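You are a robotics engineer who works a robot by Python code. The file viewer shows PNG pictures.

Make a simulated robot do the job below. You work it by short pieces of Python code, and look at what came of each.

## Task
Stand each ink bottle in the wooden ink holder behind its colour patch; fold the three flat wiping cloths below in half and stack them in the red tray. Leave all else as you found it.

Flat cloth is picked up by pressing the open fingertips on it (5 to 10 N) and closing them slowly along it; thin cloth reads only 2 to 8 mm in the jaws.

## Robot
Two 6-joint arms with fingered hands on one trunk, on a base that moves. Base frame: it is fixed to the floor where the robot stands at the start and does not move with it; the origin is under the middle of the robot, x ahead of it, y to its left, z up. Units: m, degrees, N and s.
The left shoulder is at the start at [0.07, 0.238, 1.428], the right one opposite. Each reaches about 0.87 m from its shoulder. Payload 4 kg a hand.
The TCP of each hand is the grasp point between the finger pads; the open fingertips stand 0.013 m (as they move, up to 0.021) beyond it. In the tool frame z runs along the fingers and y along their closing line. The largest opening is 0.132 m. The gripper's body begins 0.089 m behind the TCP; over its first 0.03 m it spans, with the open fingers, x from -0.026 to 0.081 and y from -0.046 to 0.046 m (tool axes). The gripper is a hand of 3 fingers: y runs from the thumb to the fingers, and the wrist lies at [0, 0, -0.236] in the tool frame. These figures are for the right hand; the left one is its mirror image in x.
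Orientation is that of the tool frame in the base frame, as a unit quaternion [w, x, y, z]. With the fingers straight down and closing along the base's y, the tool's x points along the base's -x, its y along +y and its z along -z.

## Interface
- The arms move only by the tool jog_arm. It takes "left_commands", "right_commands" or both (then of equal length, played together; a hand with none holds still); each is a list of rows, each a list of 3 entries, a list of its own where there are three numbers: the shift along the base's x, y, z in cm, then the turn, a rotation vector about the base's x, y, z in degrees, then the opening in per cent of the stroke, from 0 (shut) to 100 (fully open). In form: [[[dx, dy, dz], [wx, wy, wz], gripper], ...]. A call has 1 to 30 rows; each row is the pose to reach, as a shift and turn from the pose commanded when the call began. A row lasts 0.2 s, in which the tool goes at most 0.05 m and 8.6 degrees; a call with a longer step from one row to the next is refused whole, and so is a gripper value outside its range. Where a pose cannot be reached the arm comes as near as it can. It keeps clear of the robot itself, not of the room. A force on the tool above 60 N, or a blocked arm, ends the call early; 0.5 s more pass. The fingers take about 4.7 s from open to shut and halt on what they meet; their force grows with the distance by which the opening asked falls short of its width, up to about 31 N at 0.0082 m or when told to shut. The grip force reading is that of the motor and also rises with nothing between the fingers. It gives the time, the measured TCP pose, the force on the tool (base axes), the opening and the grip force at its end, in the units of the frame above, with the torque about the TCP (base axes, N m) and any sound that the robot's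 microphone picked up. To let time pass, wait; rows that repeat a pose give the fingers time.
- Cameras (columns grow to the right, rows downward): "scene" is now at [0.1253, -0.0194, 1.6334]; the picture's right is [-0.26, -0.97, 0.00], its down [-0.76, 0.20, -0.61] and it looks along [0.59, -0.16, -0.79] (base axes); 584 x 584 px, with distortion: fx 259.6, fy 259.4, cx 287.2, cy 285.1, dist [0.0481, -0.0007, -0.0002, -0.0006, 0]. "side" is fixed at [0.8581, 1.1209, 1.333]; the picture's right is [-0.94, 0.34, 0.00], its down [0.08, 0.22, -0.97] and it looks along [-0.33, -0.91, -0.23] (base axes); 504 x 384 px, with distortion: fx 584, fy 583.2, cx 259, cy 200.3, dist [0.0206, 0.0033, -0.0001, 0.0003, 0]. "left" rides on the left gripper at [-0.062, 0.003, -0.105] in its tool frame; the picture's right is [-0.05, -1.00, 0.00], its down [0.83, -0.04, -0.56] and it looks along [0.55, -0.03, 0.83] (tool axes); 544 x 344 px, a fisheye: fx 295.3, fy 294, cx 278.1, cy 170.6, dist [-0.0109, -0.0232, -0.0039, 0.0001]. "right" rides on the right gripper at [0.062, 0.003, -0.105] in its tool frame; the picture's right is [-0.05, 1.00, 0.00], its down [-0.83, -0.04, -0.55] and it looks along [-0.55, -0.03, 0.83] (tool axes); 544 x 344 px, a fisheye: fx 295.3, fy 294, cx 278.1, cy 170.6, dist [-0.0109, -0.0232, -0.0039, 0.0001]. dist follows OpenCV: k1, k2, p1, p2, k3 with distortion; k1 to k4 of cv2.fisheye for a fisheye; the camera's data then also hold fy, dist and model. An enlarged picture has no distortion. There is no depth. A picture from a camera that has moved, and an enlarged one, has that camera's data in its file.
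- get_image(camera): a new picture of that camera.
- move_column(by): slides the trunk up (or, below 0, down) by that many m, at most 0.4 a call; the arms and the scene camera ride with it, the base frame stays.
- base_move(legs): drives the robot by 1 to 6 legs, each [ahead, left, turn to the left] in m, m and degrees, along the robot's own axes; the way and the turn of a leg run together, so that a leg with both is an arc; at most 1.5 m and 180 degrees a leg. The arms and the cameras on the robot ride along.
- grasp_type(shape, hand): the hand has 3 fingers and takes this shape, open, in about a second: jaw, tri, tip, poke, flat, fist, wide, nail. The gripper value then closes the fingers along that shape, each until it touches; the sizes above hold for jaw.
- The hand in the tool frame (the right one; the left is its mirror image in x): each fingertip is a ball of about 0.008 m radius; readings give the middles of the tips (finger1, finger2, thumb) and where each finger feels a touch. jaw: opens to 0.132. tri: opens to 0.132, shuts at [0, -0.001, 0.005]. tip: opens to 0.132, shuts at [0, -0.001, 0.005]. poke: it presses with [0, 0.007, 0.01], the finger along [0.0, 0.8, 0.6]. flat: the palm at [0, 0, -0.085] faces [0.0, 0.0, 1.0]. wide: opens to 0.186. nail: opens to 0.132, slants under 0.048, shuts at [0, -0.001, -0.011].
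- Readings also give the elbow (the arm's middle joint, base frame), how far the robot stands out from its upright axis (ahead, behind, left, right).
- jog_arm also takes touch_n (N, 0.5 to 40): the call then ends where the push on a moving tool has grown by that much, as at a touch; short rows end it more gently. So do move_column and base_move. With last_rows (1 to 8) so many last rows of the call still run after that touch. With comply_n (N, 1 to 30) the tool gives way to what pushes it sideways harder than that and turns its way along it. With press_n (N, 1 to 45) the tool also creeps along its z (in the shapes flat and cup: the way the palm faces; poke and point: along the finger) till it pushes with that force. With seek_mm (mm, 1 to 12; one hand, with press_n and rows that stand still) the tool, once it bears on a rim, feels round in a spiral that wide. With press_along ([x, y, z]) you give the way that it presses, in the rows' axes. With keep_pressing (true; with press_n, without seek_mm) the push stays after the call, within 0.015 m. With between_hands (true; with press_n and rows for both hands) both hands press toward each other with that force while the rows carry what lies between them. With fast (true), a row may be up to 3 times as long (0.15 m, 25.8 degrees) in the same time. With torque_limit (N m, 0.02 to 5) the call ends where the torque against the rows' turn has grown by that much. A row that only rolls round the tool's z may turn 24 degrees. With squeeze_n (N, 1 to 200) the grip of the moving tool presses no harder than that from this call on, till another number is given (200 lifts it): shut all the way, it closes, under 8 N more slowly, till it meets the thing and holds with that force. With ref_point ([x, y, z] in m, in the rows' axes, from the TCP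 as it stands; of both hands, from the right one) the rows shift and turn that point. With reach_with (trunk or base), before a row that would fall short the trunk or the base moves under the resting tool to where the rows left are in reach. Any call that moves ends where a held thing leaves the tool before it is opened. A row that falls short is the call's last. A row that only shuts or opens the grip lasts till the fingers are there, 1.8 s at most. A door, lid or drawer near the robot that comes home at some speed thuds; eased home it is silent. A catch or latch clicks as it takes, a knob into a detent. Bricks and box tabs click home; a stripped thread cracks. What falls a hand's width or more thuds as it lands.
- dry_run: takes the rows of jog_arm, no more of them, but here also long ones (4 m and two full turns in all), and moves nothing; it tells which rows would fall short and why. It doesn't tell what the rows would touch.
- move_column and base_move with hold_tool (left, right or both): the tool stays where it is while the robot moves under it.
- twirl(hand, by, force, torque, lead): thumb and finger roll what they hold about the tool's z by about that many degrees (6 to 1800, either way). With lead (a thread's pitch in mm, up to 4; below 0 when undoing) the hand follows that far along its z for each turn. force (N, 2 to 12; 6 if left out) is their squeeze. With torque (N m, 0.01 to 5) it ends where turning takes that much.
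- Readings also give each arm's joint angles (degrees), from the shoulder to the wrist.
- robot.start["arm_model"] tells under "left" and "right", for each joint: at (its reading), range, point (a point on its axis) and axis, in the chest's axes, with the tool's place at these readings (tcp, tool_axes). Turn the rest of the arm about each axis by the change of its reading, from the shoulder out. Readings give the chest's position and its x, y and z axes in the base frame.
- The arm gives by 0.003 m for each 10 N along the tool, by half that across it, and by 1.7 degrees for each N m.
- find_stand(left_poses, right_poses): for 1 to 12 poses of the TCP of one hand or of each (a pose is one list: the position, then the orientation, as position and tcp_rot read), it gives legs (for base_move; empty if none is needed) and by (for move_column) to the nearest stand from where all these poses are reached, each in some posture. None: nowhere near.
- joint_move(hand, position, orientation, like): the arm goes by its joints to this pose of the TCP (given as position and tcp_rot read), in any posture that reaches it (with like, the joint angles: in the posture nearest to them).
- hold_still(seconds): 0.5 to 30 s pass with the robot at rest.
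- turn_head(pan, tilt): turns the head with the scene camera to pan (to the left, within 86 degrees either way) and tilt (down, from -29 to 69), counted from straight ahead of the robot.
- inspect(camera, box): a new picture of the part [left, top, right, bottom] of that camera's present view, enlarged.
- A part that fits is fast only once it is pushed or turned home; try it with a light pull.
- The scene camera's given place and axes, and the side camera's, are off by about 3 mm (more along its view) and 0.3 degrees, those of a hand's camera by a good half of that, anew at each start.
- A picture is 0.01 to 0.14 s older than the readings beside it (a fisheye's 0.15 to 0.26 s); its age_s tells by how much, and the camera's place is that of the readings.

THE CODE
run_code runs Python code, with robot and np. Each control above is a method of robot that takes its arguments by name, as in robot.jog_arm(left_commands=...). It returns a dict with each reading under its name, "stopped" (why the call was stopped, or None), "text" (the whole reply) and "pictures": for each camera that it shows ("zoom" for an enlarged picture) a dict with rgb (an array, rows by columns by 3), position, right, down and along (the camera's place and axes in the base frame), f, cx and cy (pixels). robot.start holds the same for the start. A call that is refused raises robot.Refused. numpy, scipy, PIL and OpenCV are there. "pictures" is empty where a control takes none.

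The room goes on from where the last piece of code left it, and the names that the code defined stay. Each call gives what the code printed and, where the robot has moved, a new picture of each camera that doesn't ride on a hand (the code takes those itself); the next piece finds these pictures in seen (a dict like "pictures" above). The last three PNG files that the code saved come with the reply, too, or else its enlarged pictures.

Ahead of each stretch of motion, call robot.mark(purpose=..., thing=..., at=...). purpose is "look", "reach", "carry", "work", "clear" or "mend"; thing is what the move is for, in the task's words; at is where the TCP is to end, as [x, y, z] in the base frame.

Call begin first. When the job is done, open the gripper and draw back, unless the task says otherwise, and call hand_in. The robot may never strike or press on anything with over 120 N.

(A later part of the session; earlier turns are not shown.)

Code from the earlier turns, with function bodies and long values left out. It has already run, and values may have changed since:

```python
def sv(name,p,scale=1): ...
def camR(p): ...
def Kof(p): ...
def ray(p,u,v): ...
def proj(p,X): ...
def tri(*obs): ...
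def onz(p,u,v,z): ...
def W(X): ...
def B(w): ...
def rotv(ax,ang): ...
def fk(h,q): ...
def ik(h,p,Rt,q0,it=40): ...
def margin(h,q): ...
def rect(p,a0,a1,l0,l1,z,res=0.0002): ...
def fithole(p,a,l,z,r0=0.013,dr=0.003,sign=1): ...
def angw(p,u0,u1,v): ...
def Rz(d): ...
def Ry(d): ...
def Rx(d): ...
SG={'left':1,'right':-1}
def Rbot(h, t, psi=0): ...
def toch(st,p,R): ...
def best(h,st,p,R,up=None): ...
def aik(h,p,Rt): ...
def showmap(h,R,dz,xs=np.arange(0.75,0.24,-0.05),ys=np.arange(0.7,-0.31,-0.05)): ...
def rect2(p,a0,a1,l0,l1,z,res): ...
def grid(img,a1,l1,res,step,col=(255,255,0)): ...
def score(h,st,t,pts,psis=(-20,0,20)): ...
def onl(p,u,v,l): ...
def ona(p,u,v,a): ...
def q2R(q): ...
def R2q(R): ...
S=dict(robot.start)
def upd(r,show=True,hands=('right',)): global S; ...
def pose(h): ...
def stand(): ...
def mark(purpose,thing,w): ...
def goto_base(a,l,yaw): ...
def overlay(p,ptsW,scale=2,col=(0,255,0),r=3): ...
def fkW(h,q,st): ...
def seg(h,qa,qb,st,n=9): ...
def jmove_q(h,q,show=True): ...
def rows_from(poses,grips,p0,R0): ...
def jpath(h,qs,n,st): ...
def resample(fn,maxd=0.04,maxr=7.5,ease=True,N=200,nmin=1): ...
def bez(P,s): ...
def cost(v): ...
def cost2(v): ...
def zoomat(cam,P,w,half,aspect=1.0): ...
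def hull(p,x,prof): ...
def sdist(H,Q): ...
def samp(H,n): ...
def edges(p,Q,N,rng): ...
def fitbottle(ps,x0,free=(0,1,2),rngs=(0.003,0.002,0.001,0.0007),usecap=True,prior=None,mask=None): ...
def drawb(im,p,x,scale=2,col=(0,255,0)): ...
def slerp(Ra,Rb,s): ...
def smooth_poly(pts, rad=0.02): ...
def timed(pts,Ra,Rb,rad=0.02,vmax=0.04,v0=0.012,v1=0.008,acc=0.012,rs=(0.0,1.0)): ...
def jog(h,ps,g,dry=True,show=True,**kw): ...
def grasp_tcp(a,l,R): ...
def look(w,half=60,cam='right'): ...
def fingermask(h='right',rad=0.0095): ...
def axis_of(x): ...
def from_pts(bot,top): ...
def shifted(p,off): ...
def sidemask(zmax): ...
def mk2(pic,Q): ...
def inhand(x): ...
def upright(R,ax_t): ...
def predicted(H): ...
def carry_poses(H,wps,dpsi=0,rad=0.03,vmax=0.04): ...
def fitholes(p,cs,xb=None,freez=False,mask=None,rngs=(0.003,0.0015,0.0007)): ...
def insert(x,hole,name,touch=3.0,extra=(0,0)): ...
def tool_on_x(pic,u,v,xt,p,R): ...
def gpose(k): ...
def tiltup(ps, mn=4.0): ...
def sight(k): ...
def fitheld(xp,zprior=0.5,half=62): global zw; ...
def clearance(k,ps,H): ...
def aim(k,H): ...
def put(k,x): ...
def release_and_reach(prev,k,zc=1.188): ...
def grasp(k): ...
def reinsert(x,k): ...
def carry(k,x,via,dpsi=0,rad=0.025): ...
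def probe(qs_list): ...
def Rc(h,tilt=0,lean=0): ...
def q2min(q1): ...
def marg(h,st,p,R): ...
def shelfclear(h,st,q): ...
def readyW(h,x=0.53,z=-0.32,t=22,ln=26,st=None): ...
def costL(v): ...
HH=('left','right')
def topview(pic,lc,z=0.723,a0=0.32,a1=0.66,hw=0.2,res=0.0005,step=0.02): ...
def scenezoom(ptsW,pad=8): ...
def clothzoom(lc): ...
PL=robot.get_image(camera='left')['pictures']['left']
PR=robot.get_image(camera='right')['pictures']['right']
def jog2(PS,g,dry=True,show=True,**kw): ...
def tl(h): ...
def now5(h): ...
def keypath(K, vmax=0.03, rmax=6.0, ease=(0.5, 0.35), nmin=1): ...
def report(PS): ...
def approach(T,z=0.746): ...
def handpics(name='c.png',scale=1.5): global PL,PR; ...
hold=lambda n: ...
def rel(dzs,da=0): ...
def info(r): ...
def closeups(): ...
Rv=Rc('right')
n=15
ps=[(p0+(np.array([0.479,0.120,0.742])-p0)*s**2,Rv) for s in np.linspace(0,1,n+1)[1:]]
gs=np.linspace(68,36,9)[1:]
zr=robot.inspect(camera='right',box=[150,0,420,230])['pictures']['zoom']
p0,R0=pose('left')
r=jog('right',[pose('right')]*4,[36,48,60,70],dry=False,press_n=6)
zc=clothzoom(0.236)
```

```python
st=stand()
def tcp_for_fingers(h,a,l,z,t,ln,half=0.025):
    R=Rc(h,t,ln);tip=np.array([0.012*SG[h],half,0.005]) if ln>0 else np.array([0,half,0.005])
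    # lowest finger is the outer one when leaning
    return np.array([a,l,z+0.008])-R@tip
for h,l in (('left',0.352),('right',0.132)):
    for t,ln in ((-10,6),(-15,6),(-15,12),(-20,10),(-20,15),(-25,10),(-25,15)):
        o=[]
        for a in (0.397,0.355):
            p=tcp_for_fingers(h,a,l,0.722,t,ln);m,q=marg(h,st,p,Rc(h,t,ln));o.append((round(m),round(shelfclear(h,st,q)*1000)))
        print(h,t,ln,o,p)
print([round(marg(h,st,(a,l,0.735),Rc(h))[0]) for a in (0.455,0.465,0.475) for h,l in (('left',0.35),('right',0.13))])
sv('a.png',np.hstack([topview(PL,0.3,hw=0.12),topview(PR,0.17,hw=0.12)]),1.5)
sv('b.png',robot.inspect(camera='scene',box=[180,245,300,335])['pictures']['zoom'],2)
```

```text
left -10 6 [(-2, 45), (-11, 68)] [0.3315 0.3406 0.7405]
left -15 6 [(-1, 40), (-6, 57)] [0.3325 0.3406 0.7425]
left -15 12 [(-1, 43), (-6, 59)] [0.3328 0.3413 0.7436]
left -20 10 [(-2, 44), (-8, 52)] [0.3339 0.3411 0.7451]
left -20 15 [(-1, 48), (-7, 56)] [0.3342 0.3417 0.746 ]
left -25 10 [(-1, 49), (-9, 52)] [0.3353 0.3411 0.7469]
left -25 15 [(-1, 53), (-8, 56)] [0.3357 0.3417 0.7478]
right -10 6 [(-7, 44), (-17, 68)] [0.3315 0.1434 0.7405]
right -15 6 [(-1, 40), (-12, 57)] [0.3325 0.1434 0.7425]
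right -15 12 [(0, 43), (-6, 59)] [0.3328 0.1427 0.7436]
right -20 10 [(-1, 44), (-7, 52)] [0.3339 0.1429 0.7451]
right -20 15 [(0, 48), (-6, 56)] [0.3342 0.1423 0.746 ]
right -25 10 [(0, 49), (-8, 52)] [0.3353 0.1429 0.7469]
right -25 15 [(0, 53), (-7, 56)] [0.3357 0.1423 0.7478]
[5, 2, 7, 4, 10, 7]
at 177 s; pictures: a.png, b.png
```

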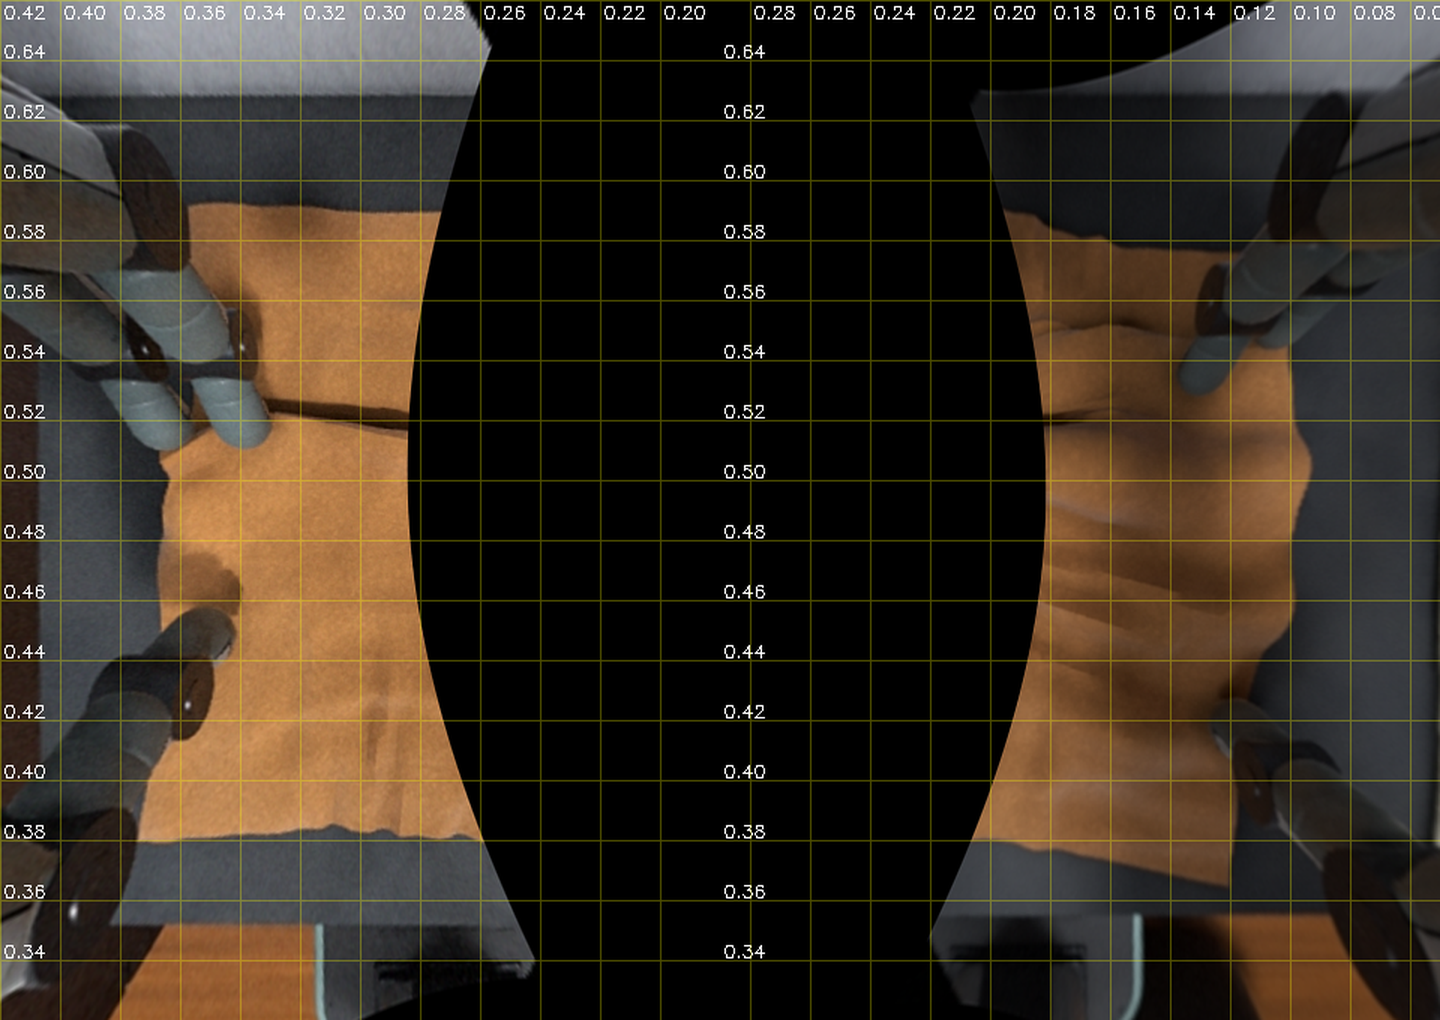

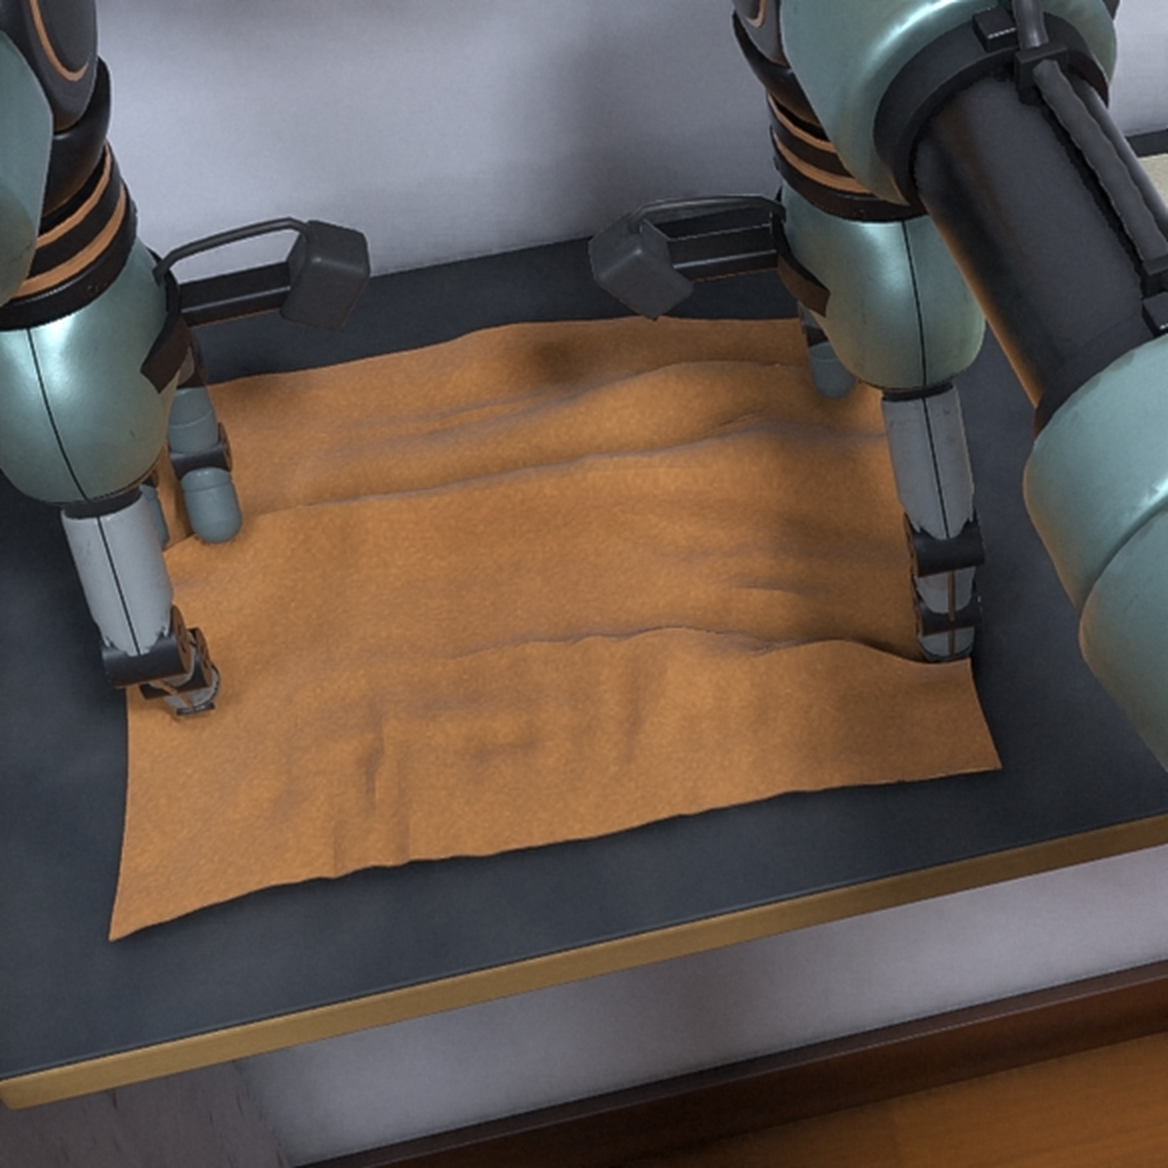

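```python
def tcp_for_thumb(h,a,l,z,t,ln,half):
    R=Rc(h,t,ln);return np.array([a,l,z+0.008])-R@np.array([0,-half,0.004])
for half in (0.032,0.055):
  for t,ln in ((8,8),(8,14),(8,20),(12,14),(12,20),(16,20)):
    o=[]
    for h,l in (('left',0.352),('right',0.133)):
        for a in (0.397,0.355):
            p=tcp_for_thumb(h,a,l,0.722,t,ln,half);m,q=marg(h,st,p,Rc(h,t,ln));o.append(round(m))
    R=Rc('right',t,ln);fz=min((p+R@np.array([x,half,0.005]))[2] for x in (-0.012,0.012))-0.730
    print(half,t,ln,o,'finger lift mm',round(fz*1000,1))
```

```text
0.032 8 8 [-1, -8, -6, -15] finger lift mm 6.3
0.032 8 14 [6, 0, 0, -7] finger lift mm 5.1
0.032 8 20 [13, 8, 7, 1] finger lift mm 3.9
0.032 12 14 [3, -2, -3, -10] finger lift mm 9.5
0.032 12 20 [11, 7, 4, -1] finger lift mm 8.4
0.032 16 20 [9, 5, 2, -3] finger lift mm 12.8
0.055 8 8 [4, -4, -1, -11] finger lift mm 12.7
0.055 8 14 [10, 3, 5, -4] finger lift mm 11.5
0.055 8 20 [16, 10, 11, 4] finger lift mm 10.3
0.055 12 14 [7, 1, 1, -6] finger lift mm 19.1
0.055 12 20 [14, 9, 8, 1] finger lift mm 17.9
0.055 16 20 [12, 7, 5, -1] finger lift mm 25.5
at 177 s; pictures: none, as the robot has not moved
```

```python
DR={'left':(0.400,0.348,8,16),'right':(0.396,0.137,8,22)};half=0.0485
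K={}
for h in HH:
    a,l,t,ln=DR[h];p=tcp_for_thumb(h,a,l,0.722,t,ln,half);n5=now5(h)
    K[h]=[n5,[n5[0]-0.003,n5[1],0.752,1,2],[p[0]+0.008,p[1],p[2]+0.016,t-1,ln-3],[p[0],p[1],p[2]+0.004,t,ln]]
PS=keypath(K,vmax=0.015,rmax=5);report(PS);n=len(PS['left'])
mark('mend','orange wiping cloth',[0.41,0.348,0.74])
jog2(PS,{'left':np.interp(np.arange(n),[-1,n-2],[34,60]),'right':np.interp(np.arange(n),[0,n-2],[70,60])})
PS={h:[(pose(h)[0]+[-d,0,0],pose(h)[1]) for d in [0,0,0]+list(np.linspace(0,DR[h][0]-0.358,12)[1:])] for h in HH}
r=jog2(PS,60,dry=False,press_n=5,press_along=[0,0,-1]);info(r)
handpics();zc=clothzoom(0.236);sv('a.png',topview(zc,0.236))
```

```text
left margin [11, 11, 10, 10, 10, 10, 11] shelf mm [22, 19, 19, 20, 26, 38, 46]
right margin [9, 9, 8, 8, 9, 10, 10] shelf mm [27, 19, 19, 24, 33, 46, 55]
t 179.1 stopped None
  left W [0.4474 0.3494 0.7448] F [ 0.4 -0.4  0.3] w 0.0787 gf 0.1 q [31.4, -7.3, 0.0, 74.8, 9.4, -97.2, 3.9]
  right W [0.4424 0.135  0.7419] F [1.4 0.2 2.7] w 0.077 gf 0.1 q [30.3, -7.0, 0.0, 74.5, 15.5, -95.9, 4.5]
    left err mm [-0.   0.3  0.2] deg [ 0.  -0.1  0.1] rows 7
    right err mm [-1.1 -0.5 -2.5] deg [0.  0.4 0.1] rows 7
t 182.4 stopped None
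  left W [0.4068 0.3487 0.742 ] F [ 3.2 -0.3  5.2] w 0.0804 gf 0.1 q [23.7, -8.5, 0.0, 86.0, 8.0, -101.0, 3.7]
  right W [0.4057 0.1347 0.7423] F [ 2.5 -0.7  5.5] w 0.0802 gf 0.1 q [23.5, -8.1, 0.0, 85.0, 14.3, -99.7, 4.8]
    left err mm [ 1.4 -0.7 -2.8] deg [0. 0. 0.] rows 14
    right err mm [ 1.3 -0.3  0.4] deg [-0.1  0.1  0. ] rows 14
['left_fingertips: [[-0.0114, 0.0474, 0.0047], [0.0125, 0.047, 0.0057], [0.0002, -0.0485, 0.0047]]', 'left_touch: [-, -, [0.0056, -0.0534, 0.0136]]', 'right_fingertips: [[0.0122, 0.0474, 0.0048], [-0.0122, 0.0472, 0.0058], [-0.0005, -0.0495, 0.0049]]', 'right_touch: [-, -, [-0.0039, -0.0534, 0.0135]]']
at 182 s; pictures: scene, side, c.png, a.png
```

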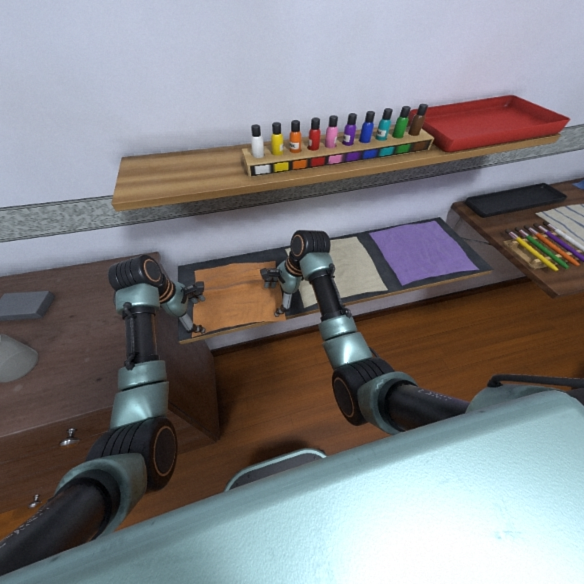

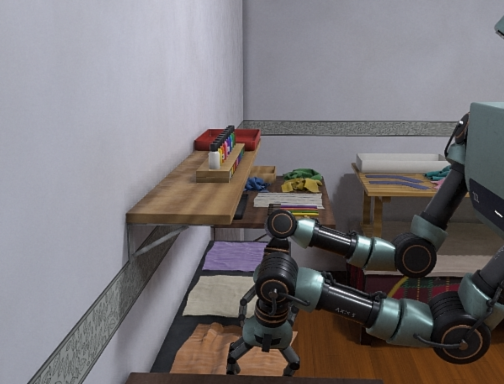

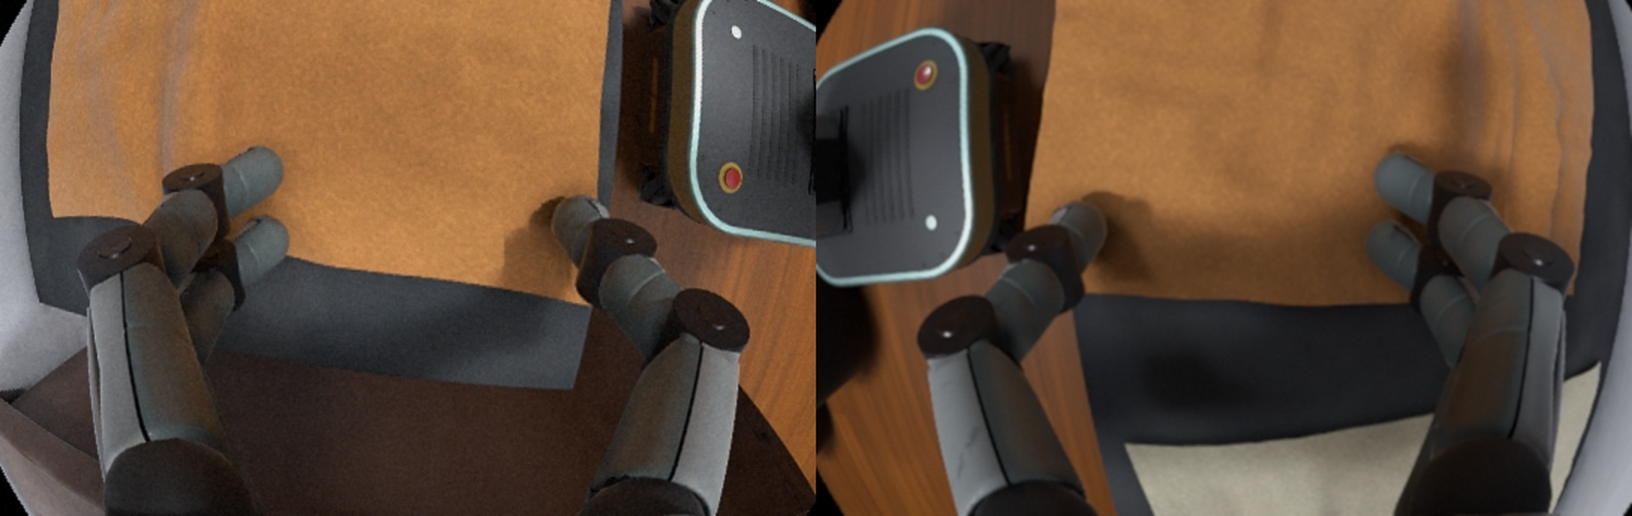

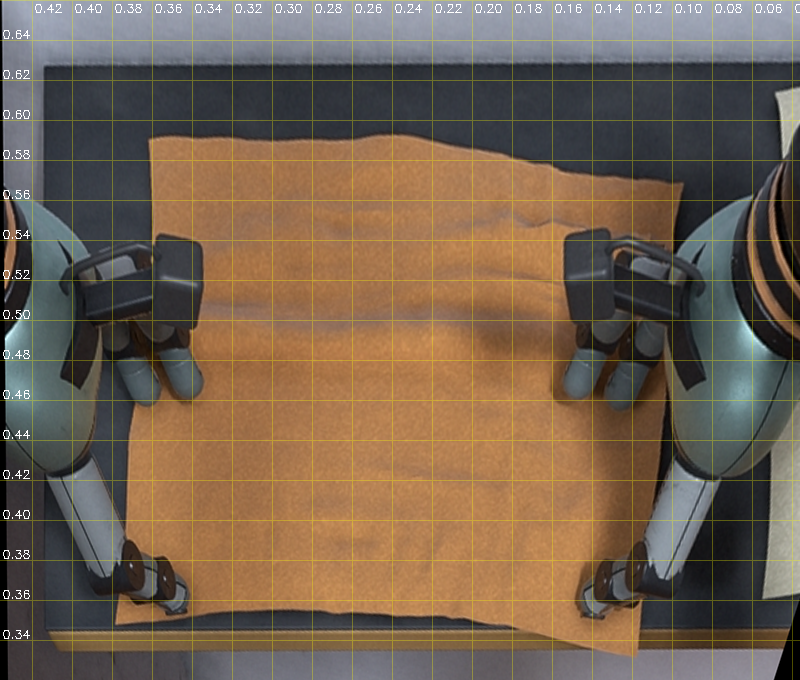

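```python
T={'left':(0.473,0.344),'right':(0.458,0.127)};OP=40
K={}
for h in HH:
    n5=now5(h);K[h]=[n5,[n5[0]+0.004,n5[1],0.754,n5[3]-1,n5[4]-1],[T[h][0]-0.012,T[h][1],0.749,2,5],[T[h][0],T[h][1],0.742,0,0]]
PS=keypath(K,vmax=0.018,rmax=5.5);report(PS);n=len(PS['left'])
mark('reach','orange wiping cloth',[*T['left'],0.735])
jog2(PS,np.interp(np.arange(n),[0,n-2],[60,OP]))
mark('work','orange wiping cloth',[*T['left'],0.734])
r=jog2(hold(5),OP,dry=False,press_n=9,keep_pressing=True);info(r)
gs=np.arange(OP-4,19,-4)
r=jog2(hold(len(gs)),gs,dry=False,press_n=9,keep_pressing=True);info(r)
handpics();zc=clothzoom(0.236);sv('a.png',topview(zc,0.236))
```

```text
left margin [4, 4, 5, 7, 8, 8] shelf mm [58, 44, 30, 24, 27, 30]
right margin [4, 4, 2, 1, 2, 3] shelf mm [62, 49, 35, 26, 27, 30]
t 184.8 stopped None
  left W [0.4722 0.3441 0.7383] F [ 0.4 -0.6  0.6] w 0.0521 gf 0.1 q [45.9, -13.2, 0.0, 49.7, -9.2, -96.0, 8.1]
  right W [0.4579 0.1279 0.738 ] F [-0.1  0.2  0. ] w 0.0526 gf 0.1 q [42.2, -14.8, 0.0, 55.6, -11.1, -98.3, 8.5]
    left err mm [-0.8  0.1 -3.7] deg [ 0.  -0.2 -0.3] rows 6
    right err mm [-0.1  0.9 -4. ] deg [ 0.  -0.2  0.2] rows 6
t 186.3 stopped None
  left W [0.4727 0.3443 0.7347] F [-0.7 -0.9  9.2] w 0.0528 gf 0.1 q [46.3, -13.0, 0.0, 48.0, -9.0, -94.5, 8.3]
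  right W [0.4579 0.1274 0.7352] F [-0.5 -0.8  8.9] w 0.053 gf 0.0 q [42.2, -14.8, 0.0, 54.9, -11.2, -97.1, 8.7]
    left err mm [ 0.5  0.2 -3.6] deg [-0.1 -0.2 -0. ] rows 5
    right err mm [ 0.  -0.5 -2.8] deg [-0.1 -0.6 -0.2] rows 5
['left_mean force: [-0.32, -0.53, 6.15]', 'left_still pressing with: 9', 'left_fingertips: [[-0.0112, 0.0334, 0.0051], [0.0121, 0.0339, 0.0043], [0.0001, -0.0349, 0.0038]]', 'right_mean force: [-0.31, -0.46, 6.73]', 'right_still pressing with: 9', 'right_fingertips: [[0.0119, 0.0342, 0.0054], [-0.0114, 0.0342, 0.0047], [0.0002, -0.0351, 0.0046]]', 'right_touch: [-, -, [0.0007, -0.0395, 0.0143]]']
t 188.8 stopped None
  left W [0.4734 0.3442 0.7323] F [ 1.5 -0.8  5.3] w 0.0154 gf 5.1 q [46.0, -13.0, 0.0, 48.3, -9.1, -94.4, 8.3]
  right W [0.4578 0.1275 0.7325] F [0.4 0.1 3.9] w 0.0166 gf 5.5 q [42.1, -14.7, 0.0, 54.8, -11.1, -97.2, 8.6]
    left err mm [ 0.8 -0.  -2.4] deg [ 0.  -0.2  0. ] rows 5
    right err mm [-0.2  0.1 -2.7] deg [0.1 0.5 0.2] rows 5
['left_mean force: [1.36, -1.1, 6.9]', 'left_still pressing with: 9', 'left_fingertips: [[-0.0116, 0.0109, 0.0029], [0.0118, 0.0109, 0.0017], [0.0003, -0.0065, -0.0008]]', 'right_mean force: [0.54, -0.07, 7.3]', 'right_still pressing with: 9', 'right_fingertips: [[0.0123, 0.0098, 0.0023], [-0.0118, 0.0097, 0.002], [-0.0004, -0.0074, -0.0009]]']
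at 189 s; pictures: scene, side, c.png, a.png
```

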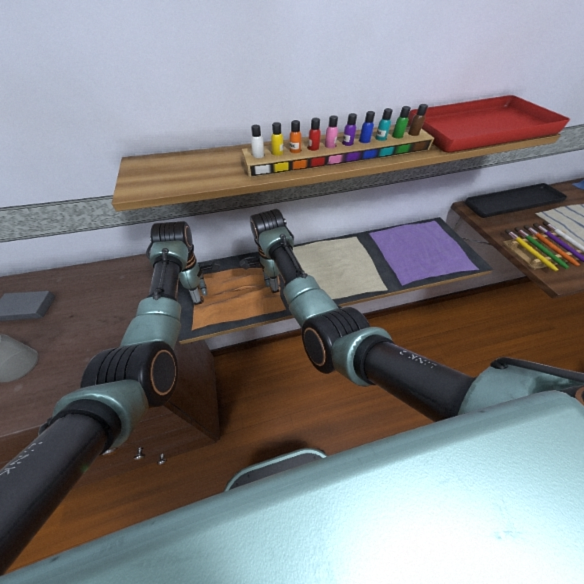

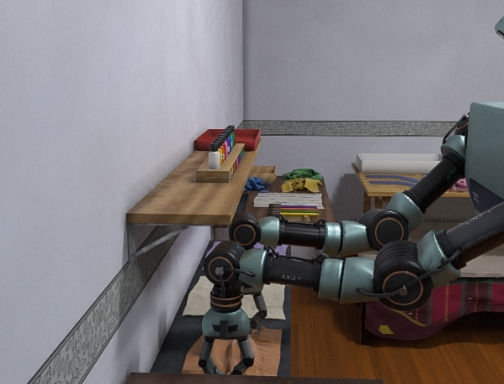

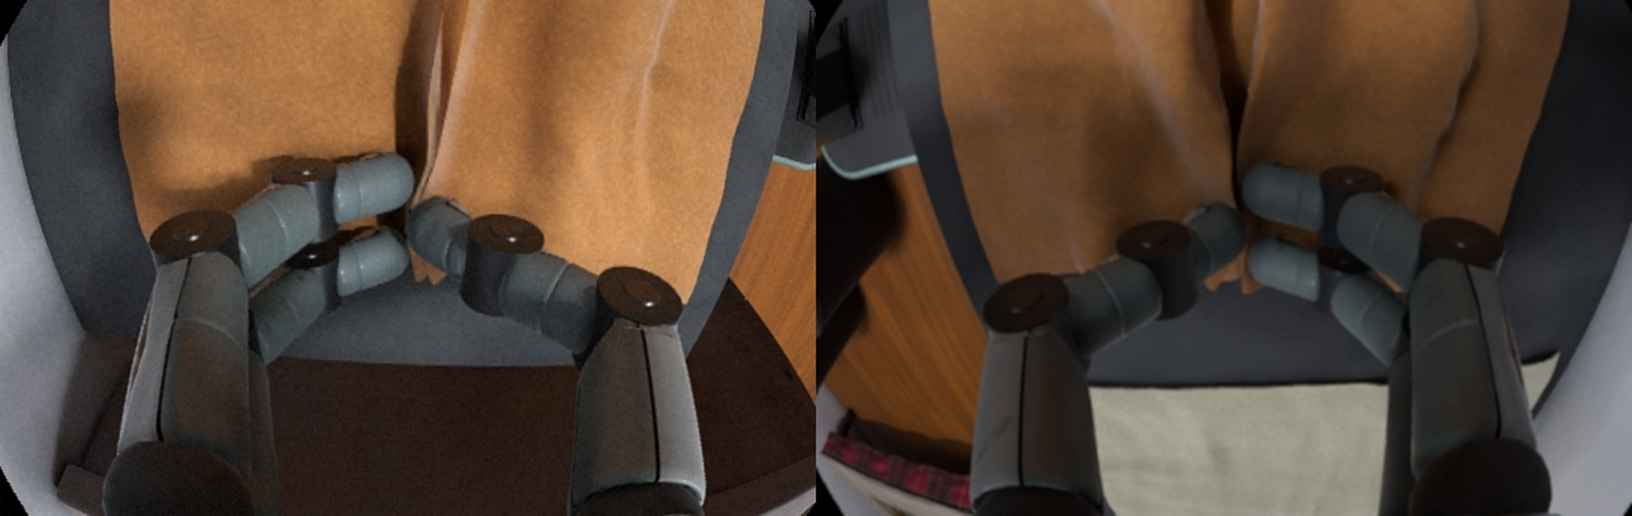

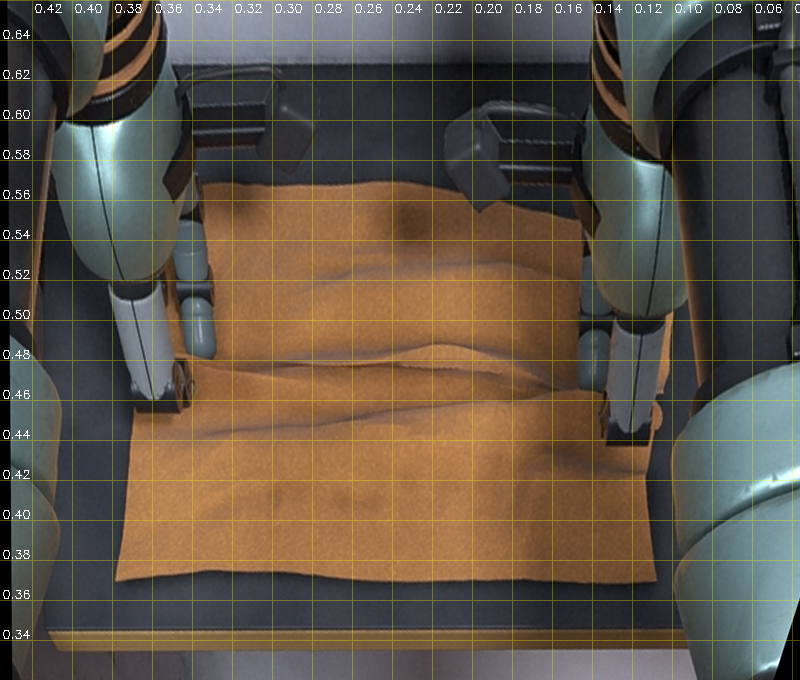

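```python
r=jog2(hold(3),[8,0,0],dry=False,press_n=8);info(r)
if r['stopped']: raise SystemExit
PS=keypath({h:[now5(h),list(np.array(now5(h))+[0,0,0.012,0.5,1]),list(np.array(now5(h))+[0,0,0.024,4,6])] for h in HH},vmax=0.007,rmax=4);report(PS)
r=jog2(PS,0);info(r)
handpics();sv('a.png',robot.inspect(camera='scene',box=[175,240,305,340])['pictures']['zoom'],2)
```

```text
t 190.3 stopped None
  left W [0.4739 0.344  0.7324] F [ 2.  -0.2  8.6] w 0.0096 gf 31.0 q [46.1, -13.0, 0.0, 48.1, -9.1, -94.1, 8.4]
  right W [0.4593 0.1277 0.7331] F [2.6 0.  7.2] w 0.0094 gf 30.7 q [42.4, -14.7, 0.0, 54.3, -11.1, -96.8, 8.7]
    left err mm [ 0.4 -0.3  0.1] deg [ 0.  -0.2  0.2] rows 3
    right err mm [1.5 0.2 0.6] deg [-0.1 -0.4 -0. ] rows 3
['left_mean force: [2.0, -1.71, 7.49]', 'left_fingertips: [[-0.0124, 0.0089, 0.003], [0.012, 0.0082, 0.0031], [-0.0002, -0.0063, 0.0015]]', 'right_mean force: [1.71, -0.63, 7.74]', 'right_fingertips: [[0.0122, 0.0058, 0.0013], [-0.0118, 0.0083, 0.0027], [0.0004, -0.0068, 0.001]]']
left margin [8, 8, 8, 8, 8] shelf mm [36, 30, 23, 19, 18]
right margin [2, 2, 2, 2, 3] shelf mm [35, 29, 23, 19, 18]
t 191.8 stopped None
  left W [0.472  0.344  0.7525] F [ 0.6 -1.9  0.3] w 0.0086 gf 31.0 q [41.3, -11.5, 0.0, 60.5, -3.2, -97.5, 6.4]
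  right W [0.4569 0.1281 0.7525] F [ 0.1  1.3 -0.1] w 0.0074 gf 31.3 q [37.7, -13.5, 0.0, 66.2, -5.6, -99.4, 6.7]
    left err mm [-1.8 -0.  -3.9] deg [0.  0.8 0.1] rows 5
    right err mm [-2.4  0.4 -4.6] deg [-0.1  0.5 -0. ] rows 5
['left_fingertips: [[-0.0115, 0.0083, 0.0025], [0.012, 0.0082, 0.0031], [-0.0002, -0.0063, 0.0015]]', 'right_fingertips: [[0.0118, 0.0063, 0.002], [-0.0114, 0.0059, 0.0034], [0.0002, -0.0054, 0.0018]]']
at 192 s; pictures: scene, side, c.png, a.png
```

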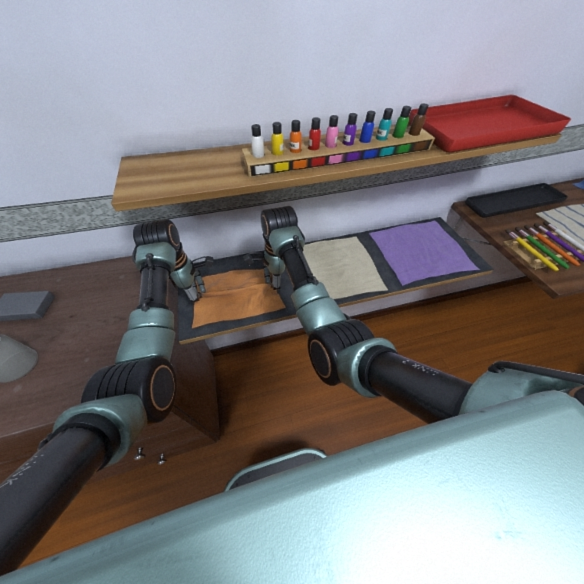

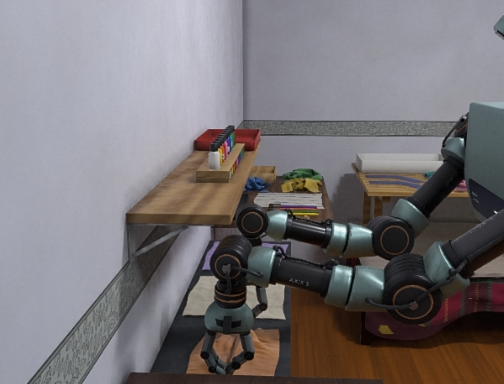

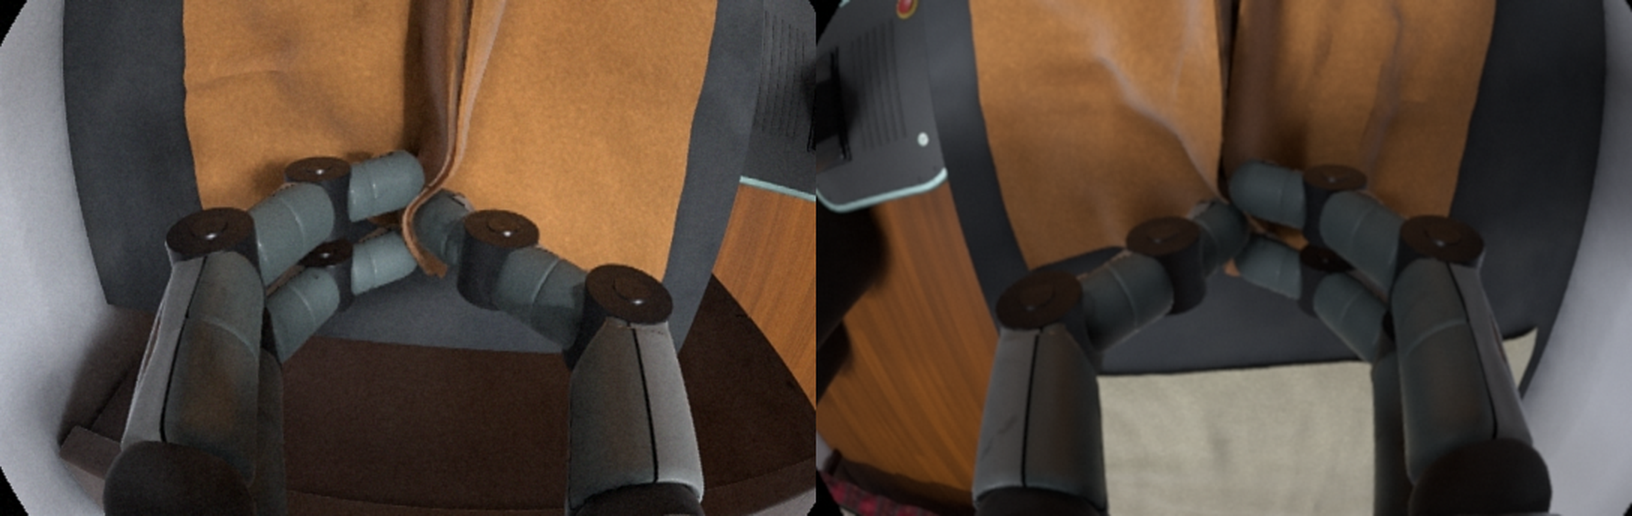

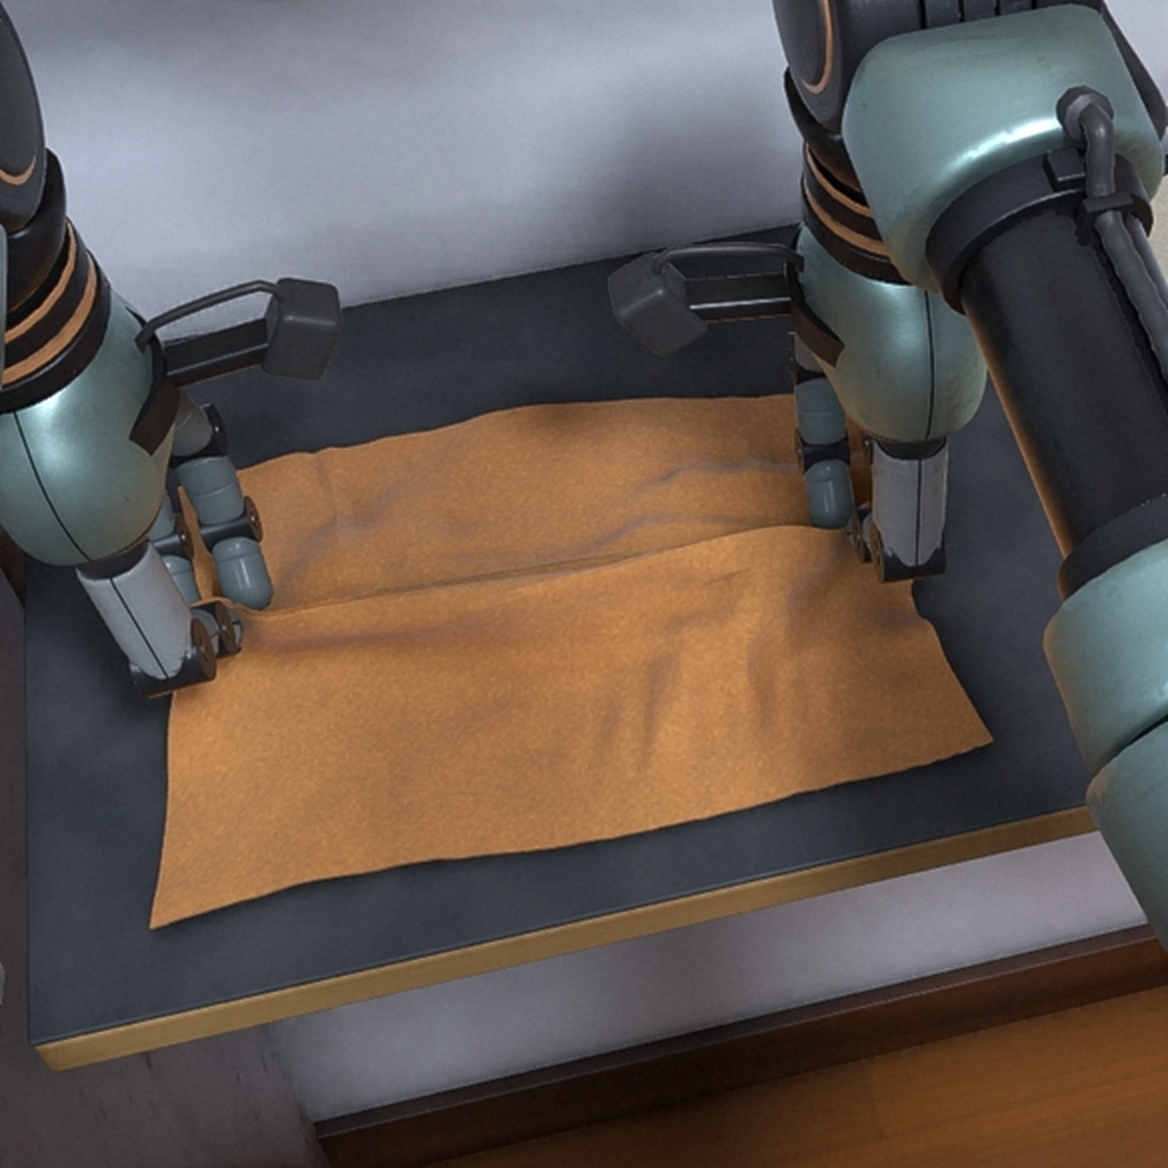

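```python
def liftout(sp,zend=0.885,aend=0.398):
    st=stand();n={h:np.array(now5(h)) for h in HH};lc0=(n['left'][1]+n['right'][1])/2;am=(n['left'][0]+n['right'][0])/2;sp0=n['left'][1]-n['right'][1]
    keys=[(am-0.002,0.780,15,15,0.35),(am-0.008,0.815,22,20,0.7),(0.447,0.850,24,23,1),(0.422,0.875,24,25,1),(aend,zend,24,26,1)]
    K={}
    for h in HH:
        K[h]=[n[h]]+[[a+(n[h][0]-am)*(1-f),lc0+(st[1]-lc0)*f+SG[h]*(sp0+(sp-sp0)*min(1,f*2))/2,z,t,ln] for a,z,t,ln,f in keys]
    return keypath(K,vmax=0.017,rmax=4.5)
PS=liftout(0.213);report(PS)
mark('work','orange wiping cloth',PS['left'][-1][0])
r=jog2(PS,0);info(r)
handpics();sv('a.png',robot.inspect(camera='scene',box=[160,220,340,360])['pictures']['zoom'],2)
sv('b.png',robot.inspect(camera='side',box=[190,250,370,384])['pictures']['zoom'],2)
```

```text
left margin [8, 7, 6, 6, 6, 5, 6, 6, 7, 7, 7, 6, 6] shelf mm [20, 19, 20, 24, 30, 36, 39, 41, 43, 50, 60, 69, 74]
right margin [2, 2, 2, 3, 3, 4, 6, 7, 8, 8, 8, 7, 7] shelf mm [23, 24, 26, 30, 36, 40, 41, 41, 43, 50, 60, 69, 74]
t 194.9 stopped None
  left W [0.3976 0.3356 0.8844] F [ 0.7 -1.3  0.7] w 0.0079 gf 30.9 q [22.4, -7.4, 0.0, 111.2, 19.5, -108.6, 5.9]
  right W [0.3983 0.1223 0.8846] F [-0.3  0.4 -0.2] w 0.0072 gf 31.0 q [22.1, -6.2, 0.0, 111.6, 21.0, -108.2, 7.1]
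    left err mm [-0.4  0.3 -0.6] deg [ 0.3 -0.1  0.1] rows 13
    right err mm [ 0.3 -0.  -0.4] deg [ 0.2  0.  -0.2] rows 13
['left_fingertips: [[-0.0123, 0.0076, 0.0034], [0.0118, 0.0071, 0.0027], [-0.0002, -0.0063, 0.0015]]', 'right_fingertips: [[0.012, 0.0066, 0.002], [-0.0113, 0.0048, 0.0016], [-0.0004, -0.0059, -0.0001]]']
at 195 s; pictures: scene, side, c.png, a.png, b.png
```

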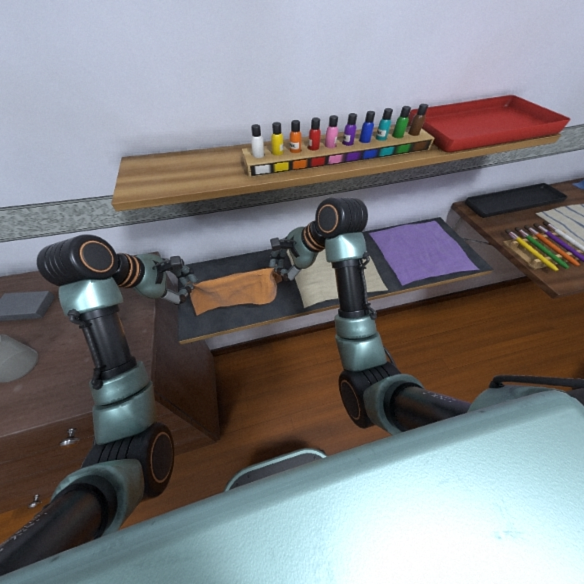

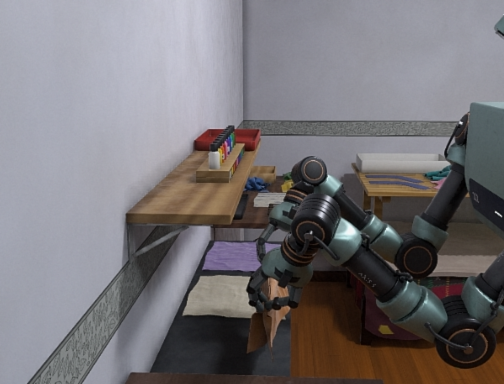

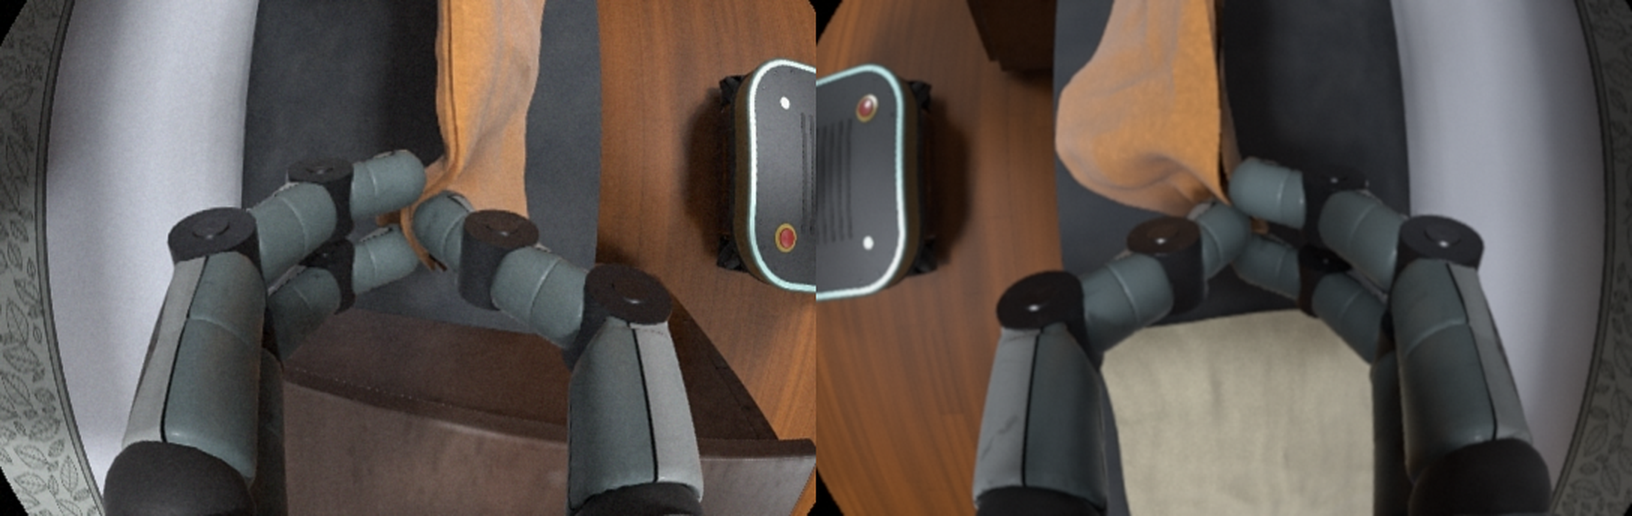

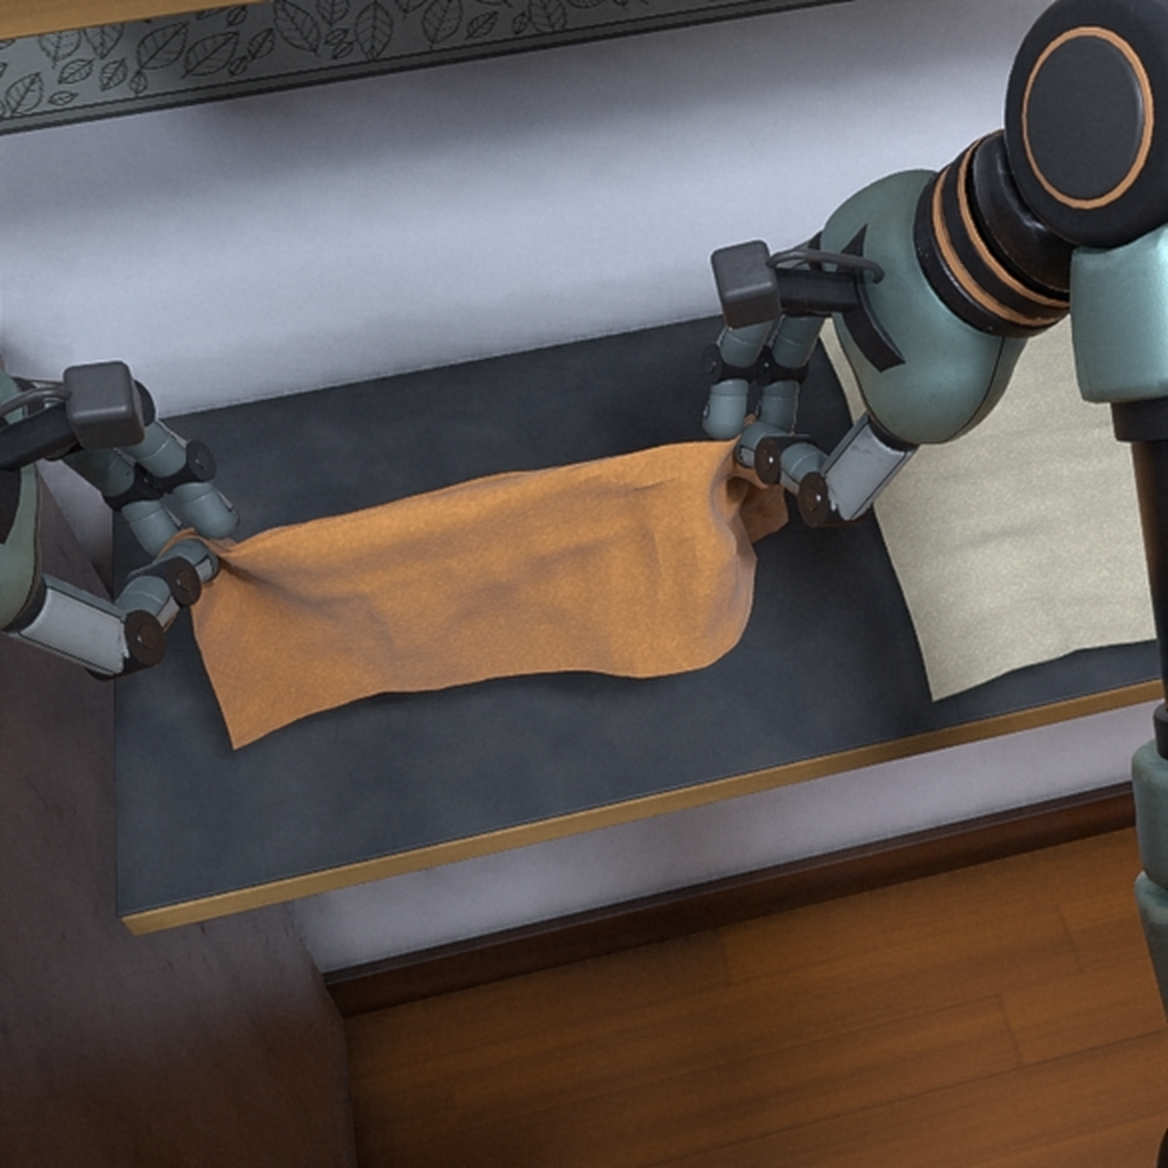

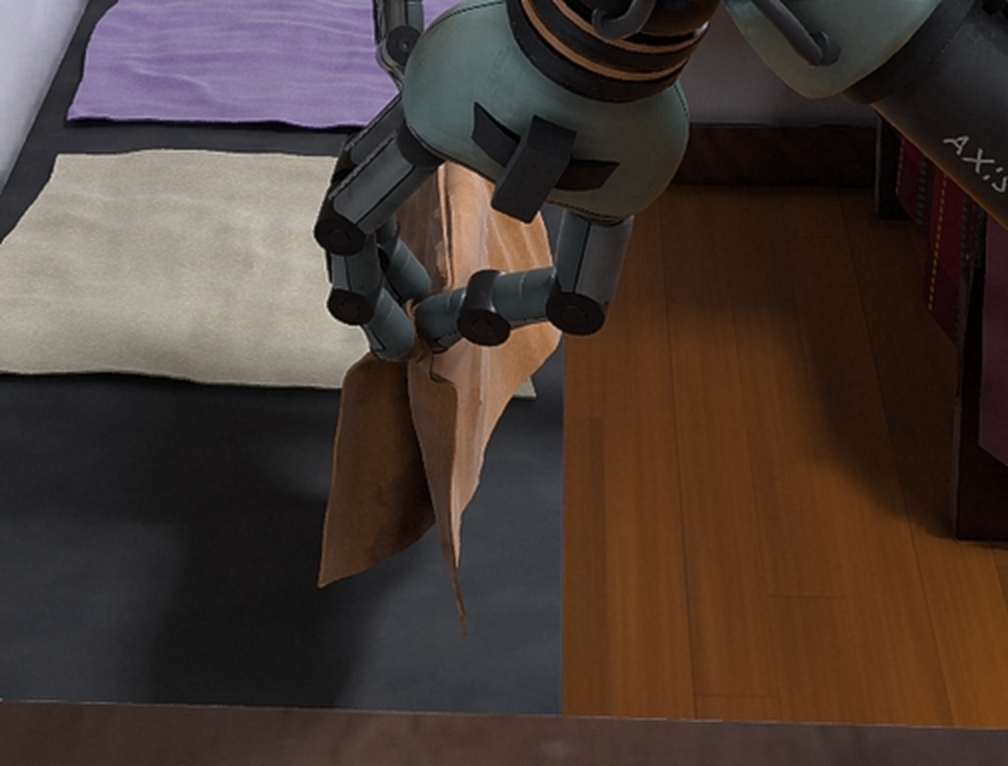

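```python
print(S['stands out'],stand()[0]+S['stands out'][0],S['trunk travel left (down, up)'])
assert stand()[0]+S['stands out'][0]<0.445
mark('carry','orange wiping cloth',[0.50,-0.328,1.113])
r=upd(robot.move_column(by=0.32),hands=HH)
def legs_to(pts):
    x,y,hd=S['robot x, y, heading'];cur=np.array([x,y,0.]);out=[]
    for a,l in pts:
        t=B([a,l,0]);d=Rz(-hd)@(t-cur);out.append([float(d[0]),float(d[1]),0.0]);cur=t
    return out
lg=legs_to([(-0.152,-0.34),(-0.18,-0.432)]);print(lg)
r=upd(robot.base_move(legs=lg),hands=HH);print(stand(),S['robot x, y, heading'])
def trayzoom(): return scenezoom([[a,l,z] for a in (0.44,0.64) for l in (-0.27,-0.60) for z in (1.08,1.12)])
handpics();zt=trayzoom();sv('a.png',topview(zt,-0.435,z=1.111,a0=0.42,a1=0.66,hw=0.18,res=0.0004))
sv('b.png',robot.inspect(camera='side',box=[180,50,340,170])['pictures']['zoom'],2)
```

```text
[0.6, 0.26, 0.3, 0.3] 0.44420923652873034 [-0.613, 0.327]
t 199.7 stopped None
  left W [0.3986 0.3357 1.2032] F [ 0.5 -1.3  0. ] w 0.0079 gf 30.7 q [22.3, -7.4, 0.0, 111.2, 19.5, -108.6, 5.8]
  right W [0.3992 0.1219 1.2038] F [0.  0.8 0.2] w 0.0072 gf 31.3 q [22.0, -6.1, 0.0, 111.6, 21.1, -108.2, 7.1]
[[0.0012033815378709714, -0.5699311462099161, 0.0], [-0.028160527563234693, -0.09195099068177726, 0.0]]
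t 204.3 stopped None
  left W [ 0.3726 -0.3291  1.2049] F [ 0.1 -2.   0.3] w 0.0079 gf 30.8 q [22.1, -7.2, 0.0, 111.4, 20.0, -108.2, 6.0]
  right W [ 0.3734 -0.5427  1.2047] F [-0.3  1.1 -0.2] w 0.0072 gf 31.4 q [22.1, -6.0, 0.0, 111.6, 21.1, -108.2, 7.2]
(np.float64(-0.18066886225963077), np.float64(-0.4366005751368298), np.float64(0.2994771749289046), np.float64(1.4875)) [-0.3377, -0.3247, -22.9]
at 205 s; pictures: scene, side, c.png, a.png, b.png
```

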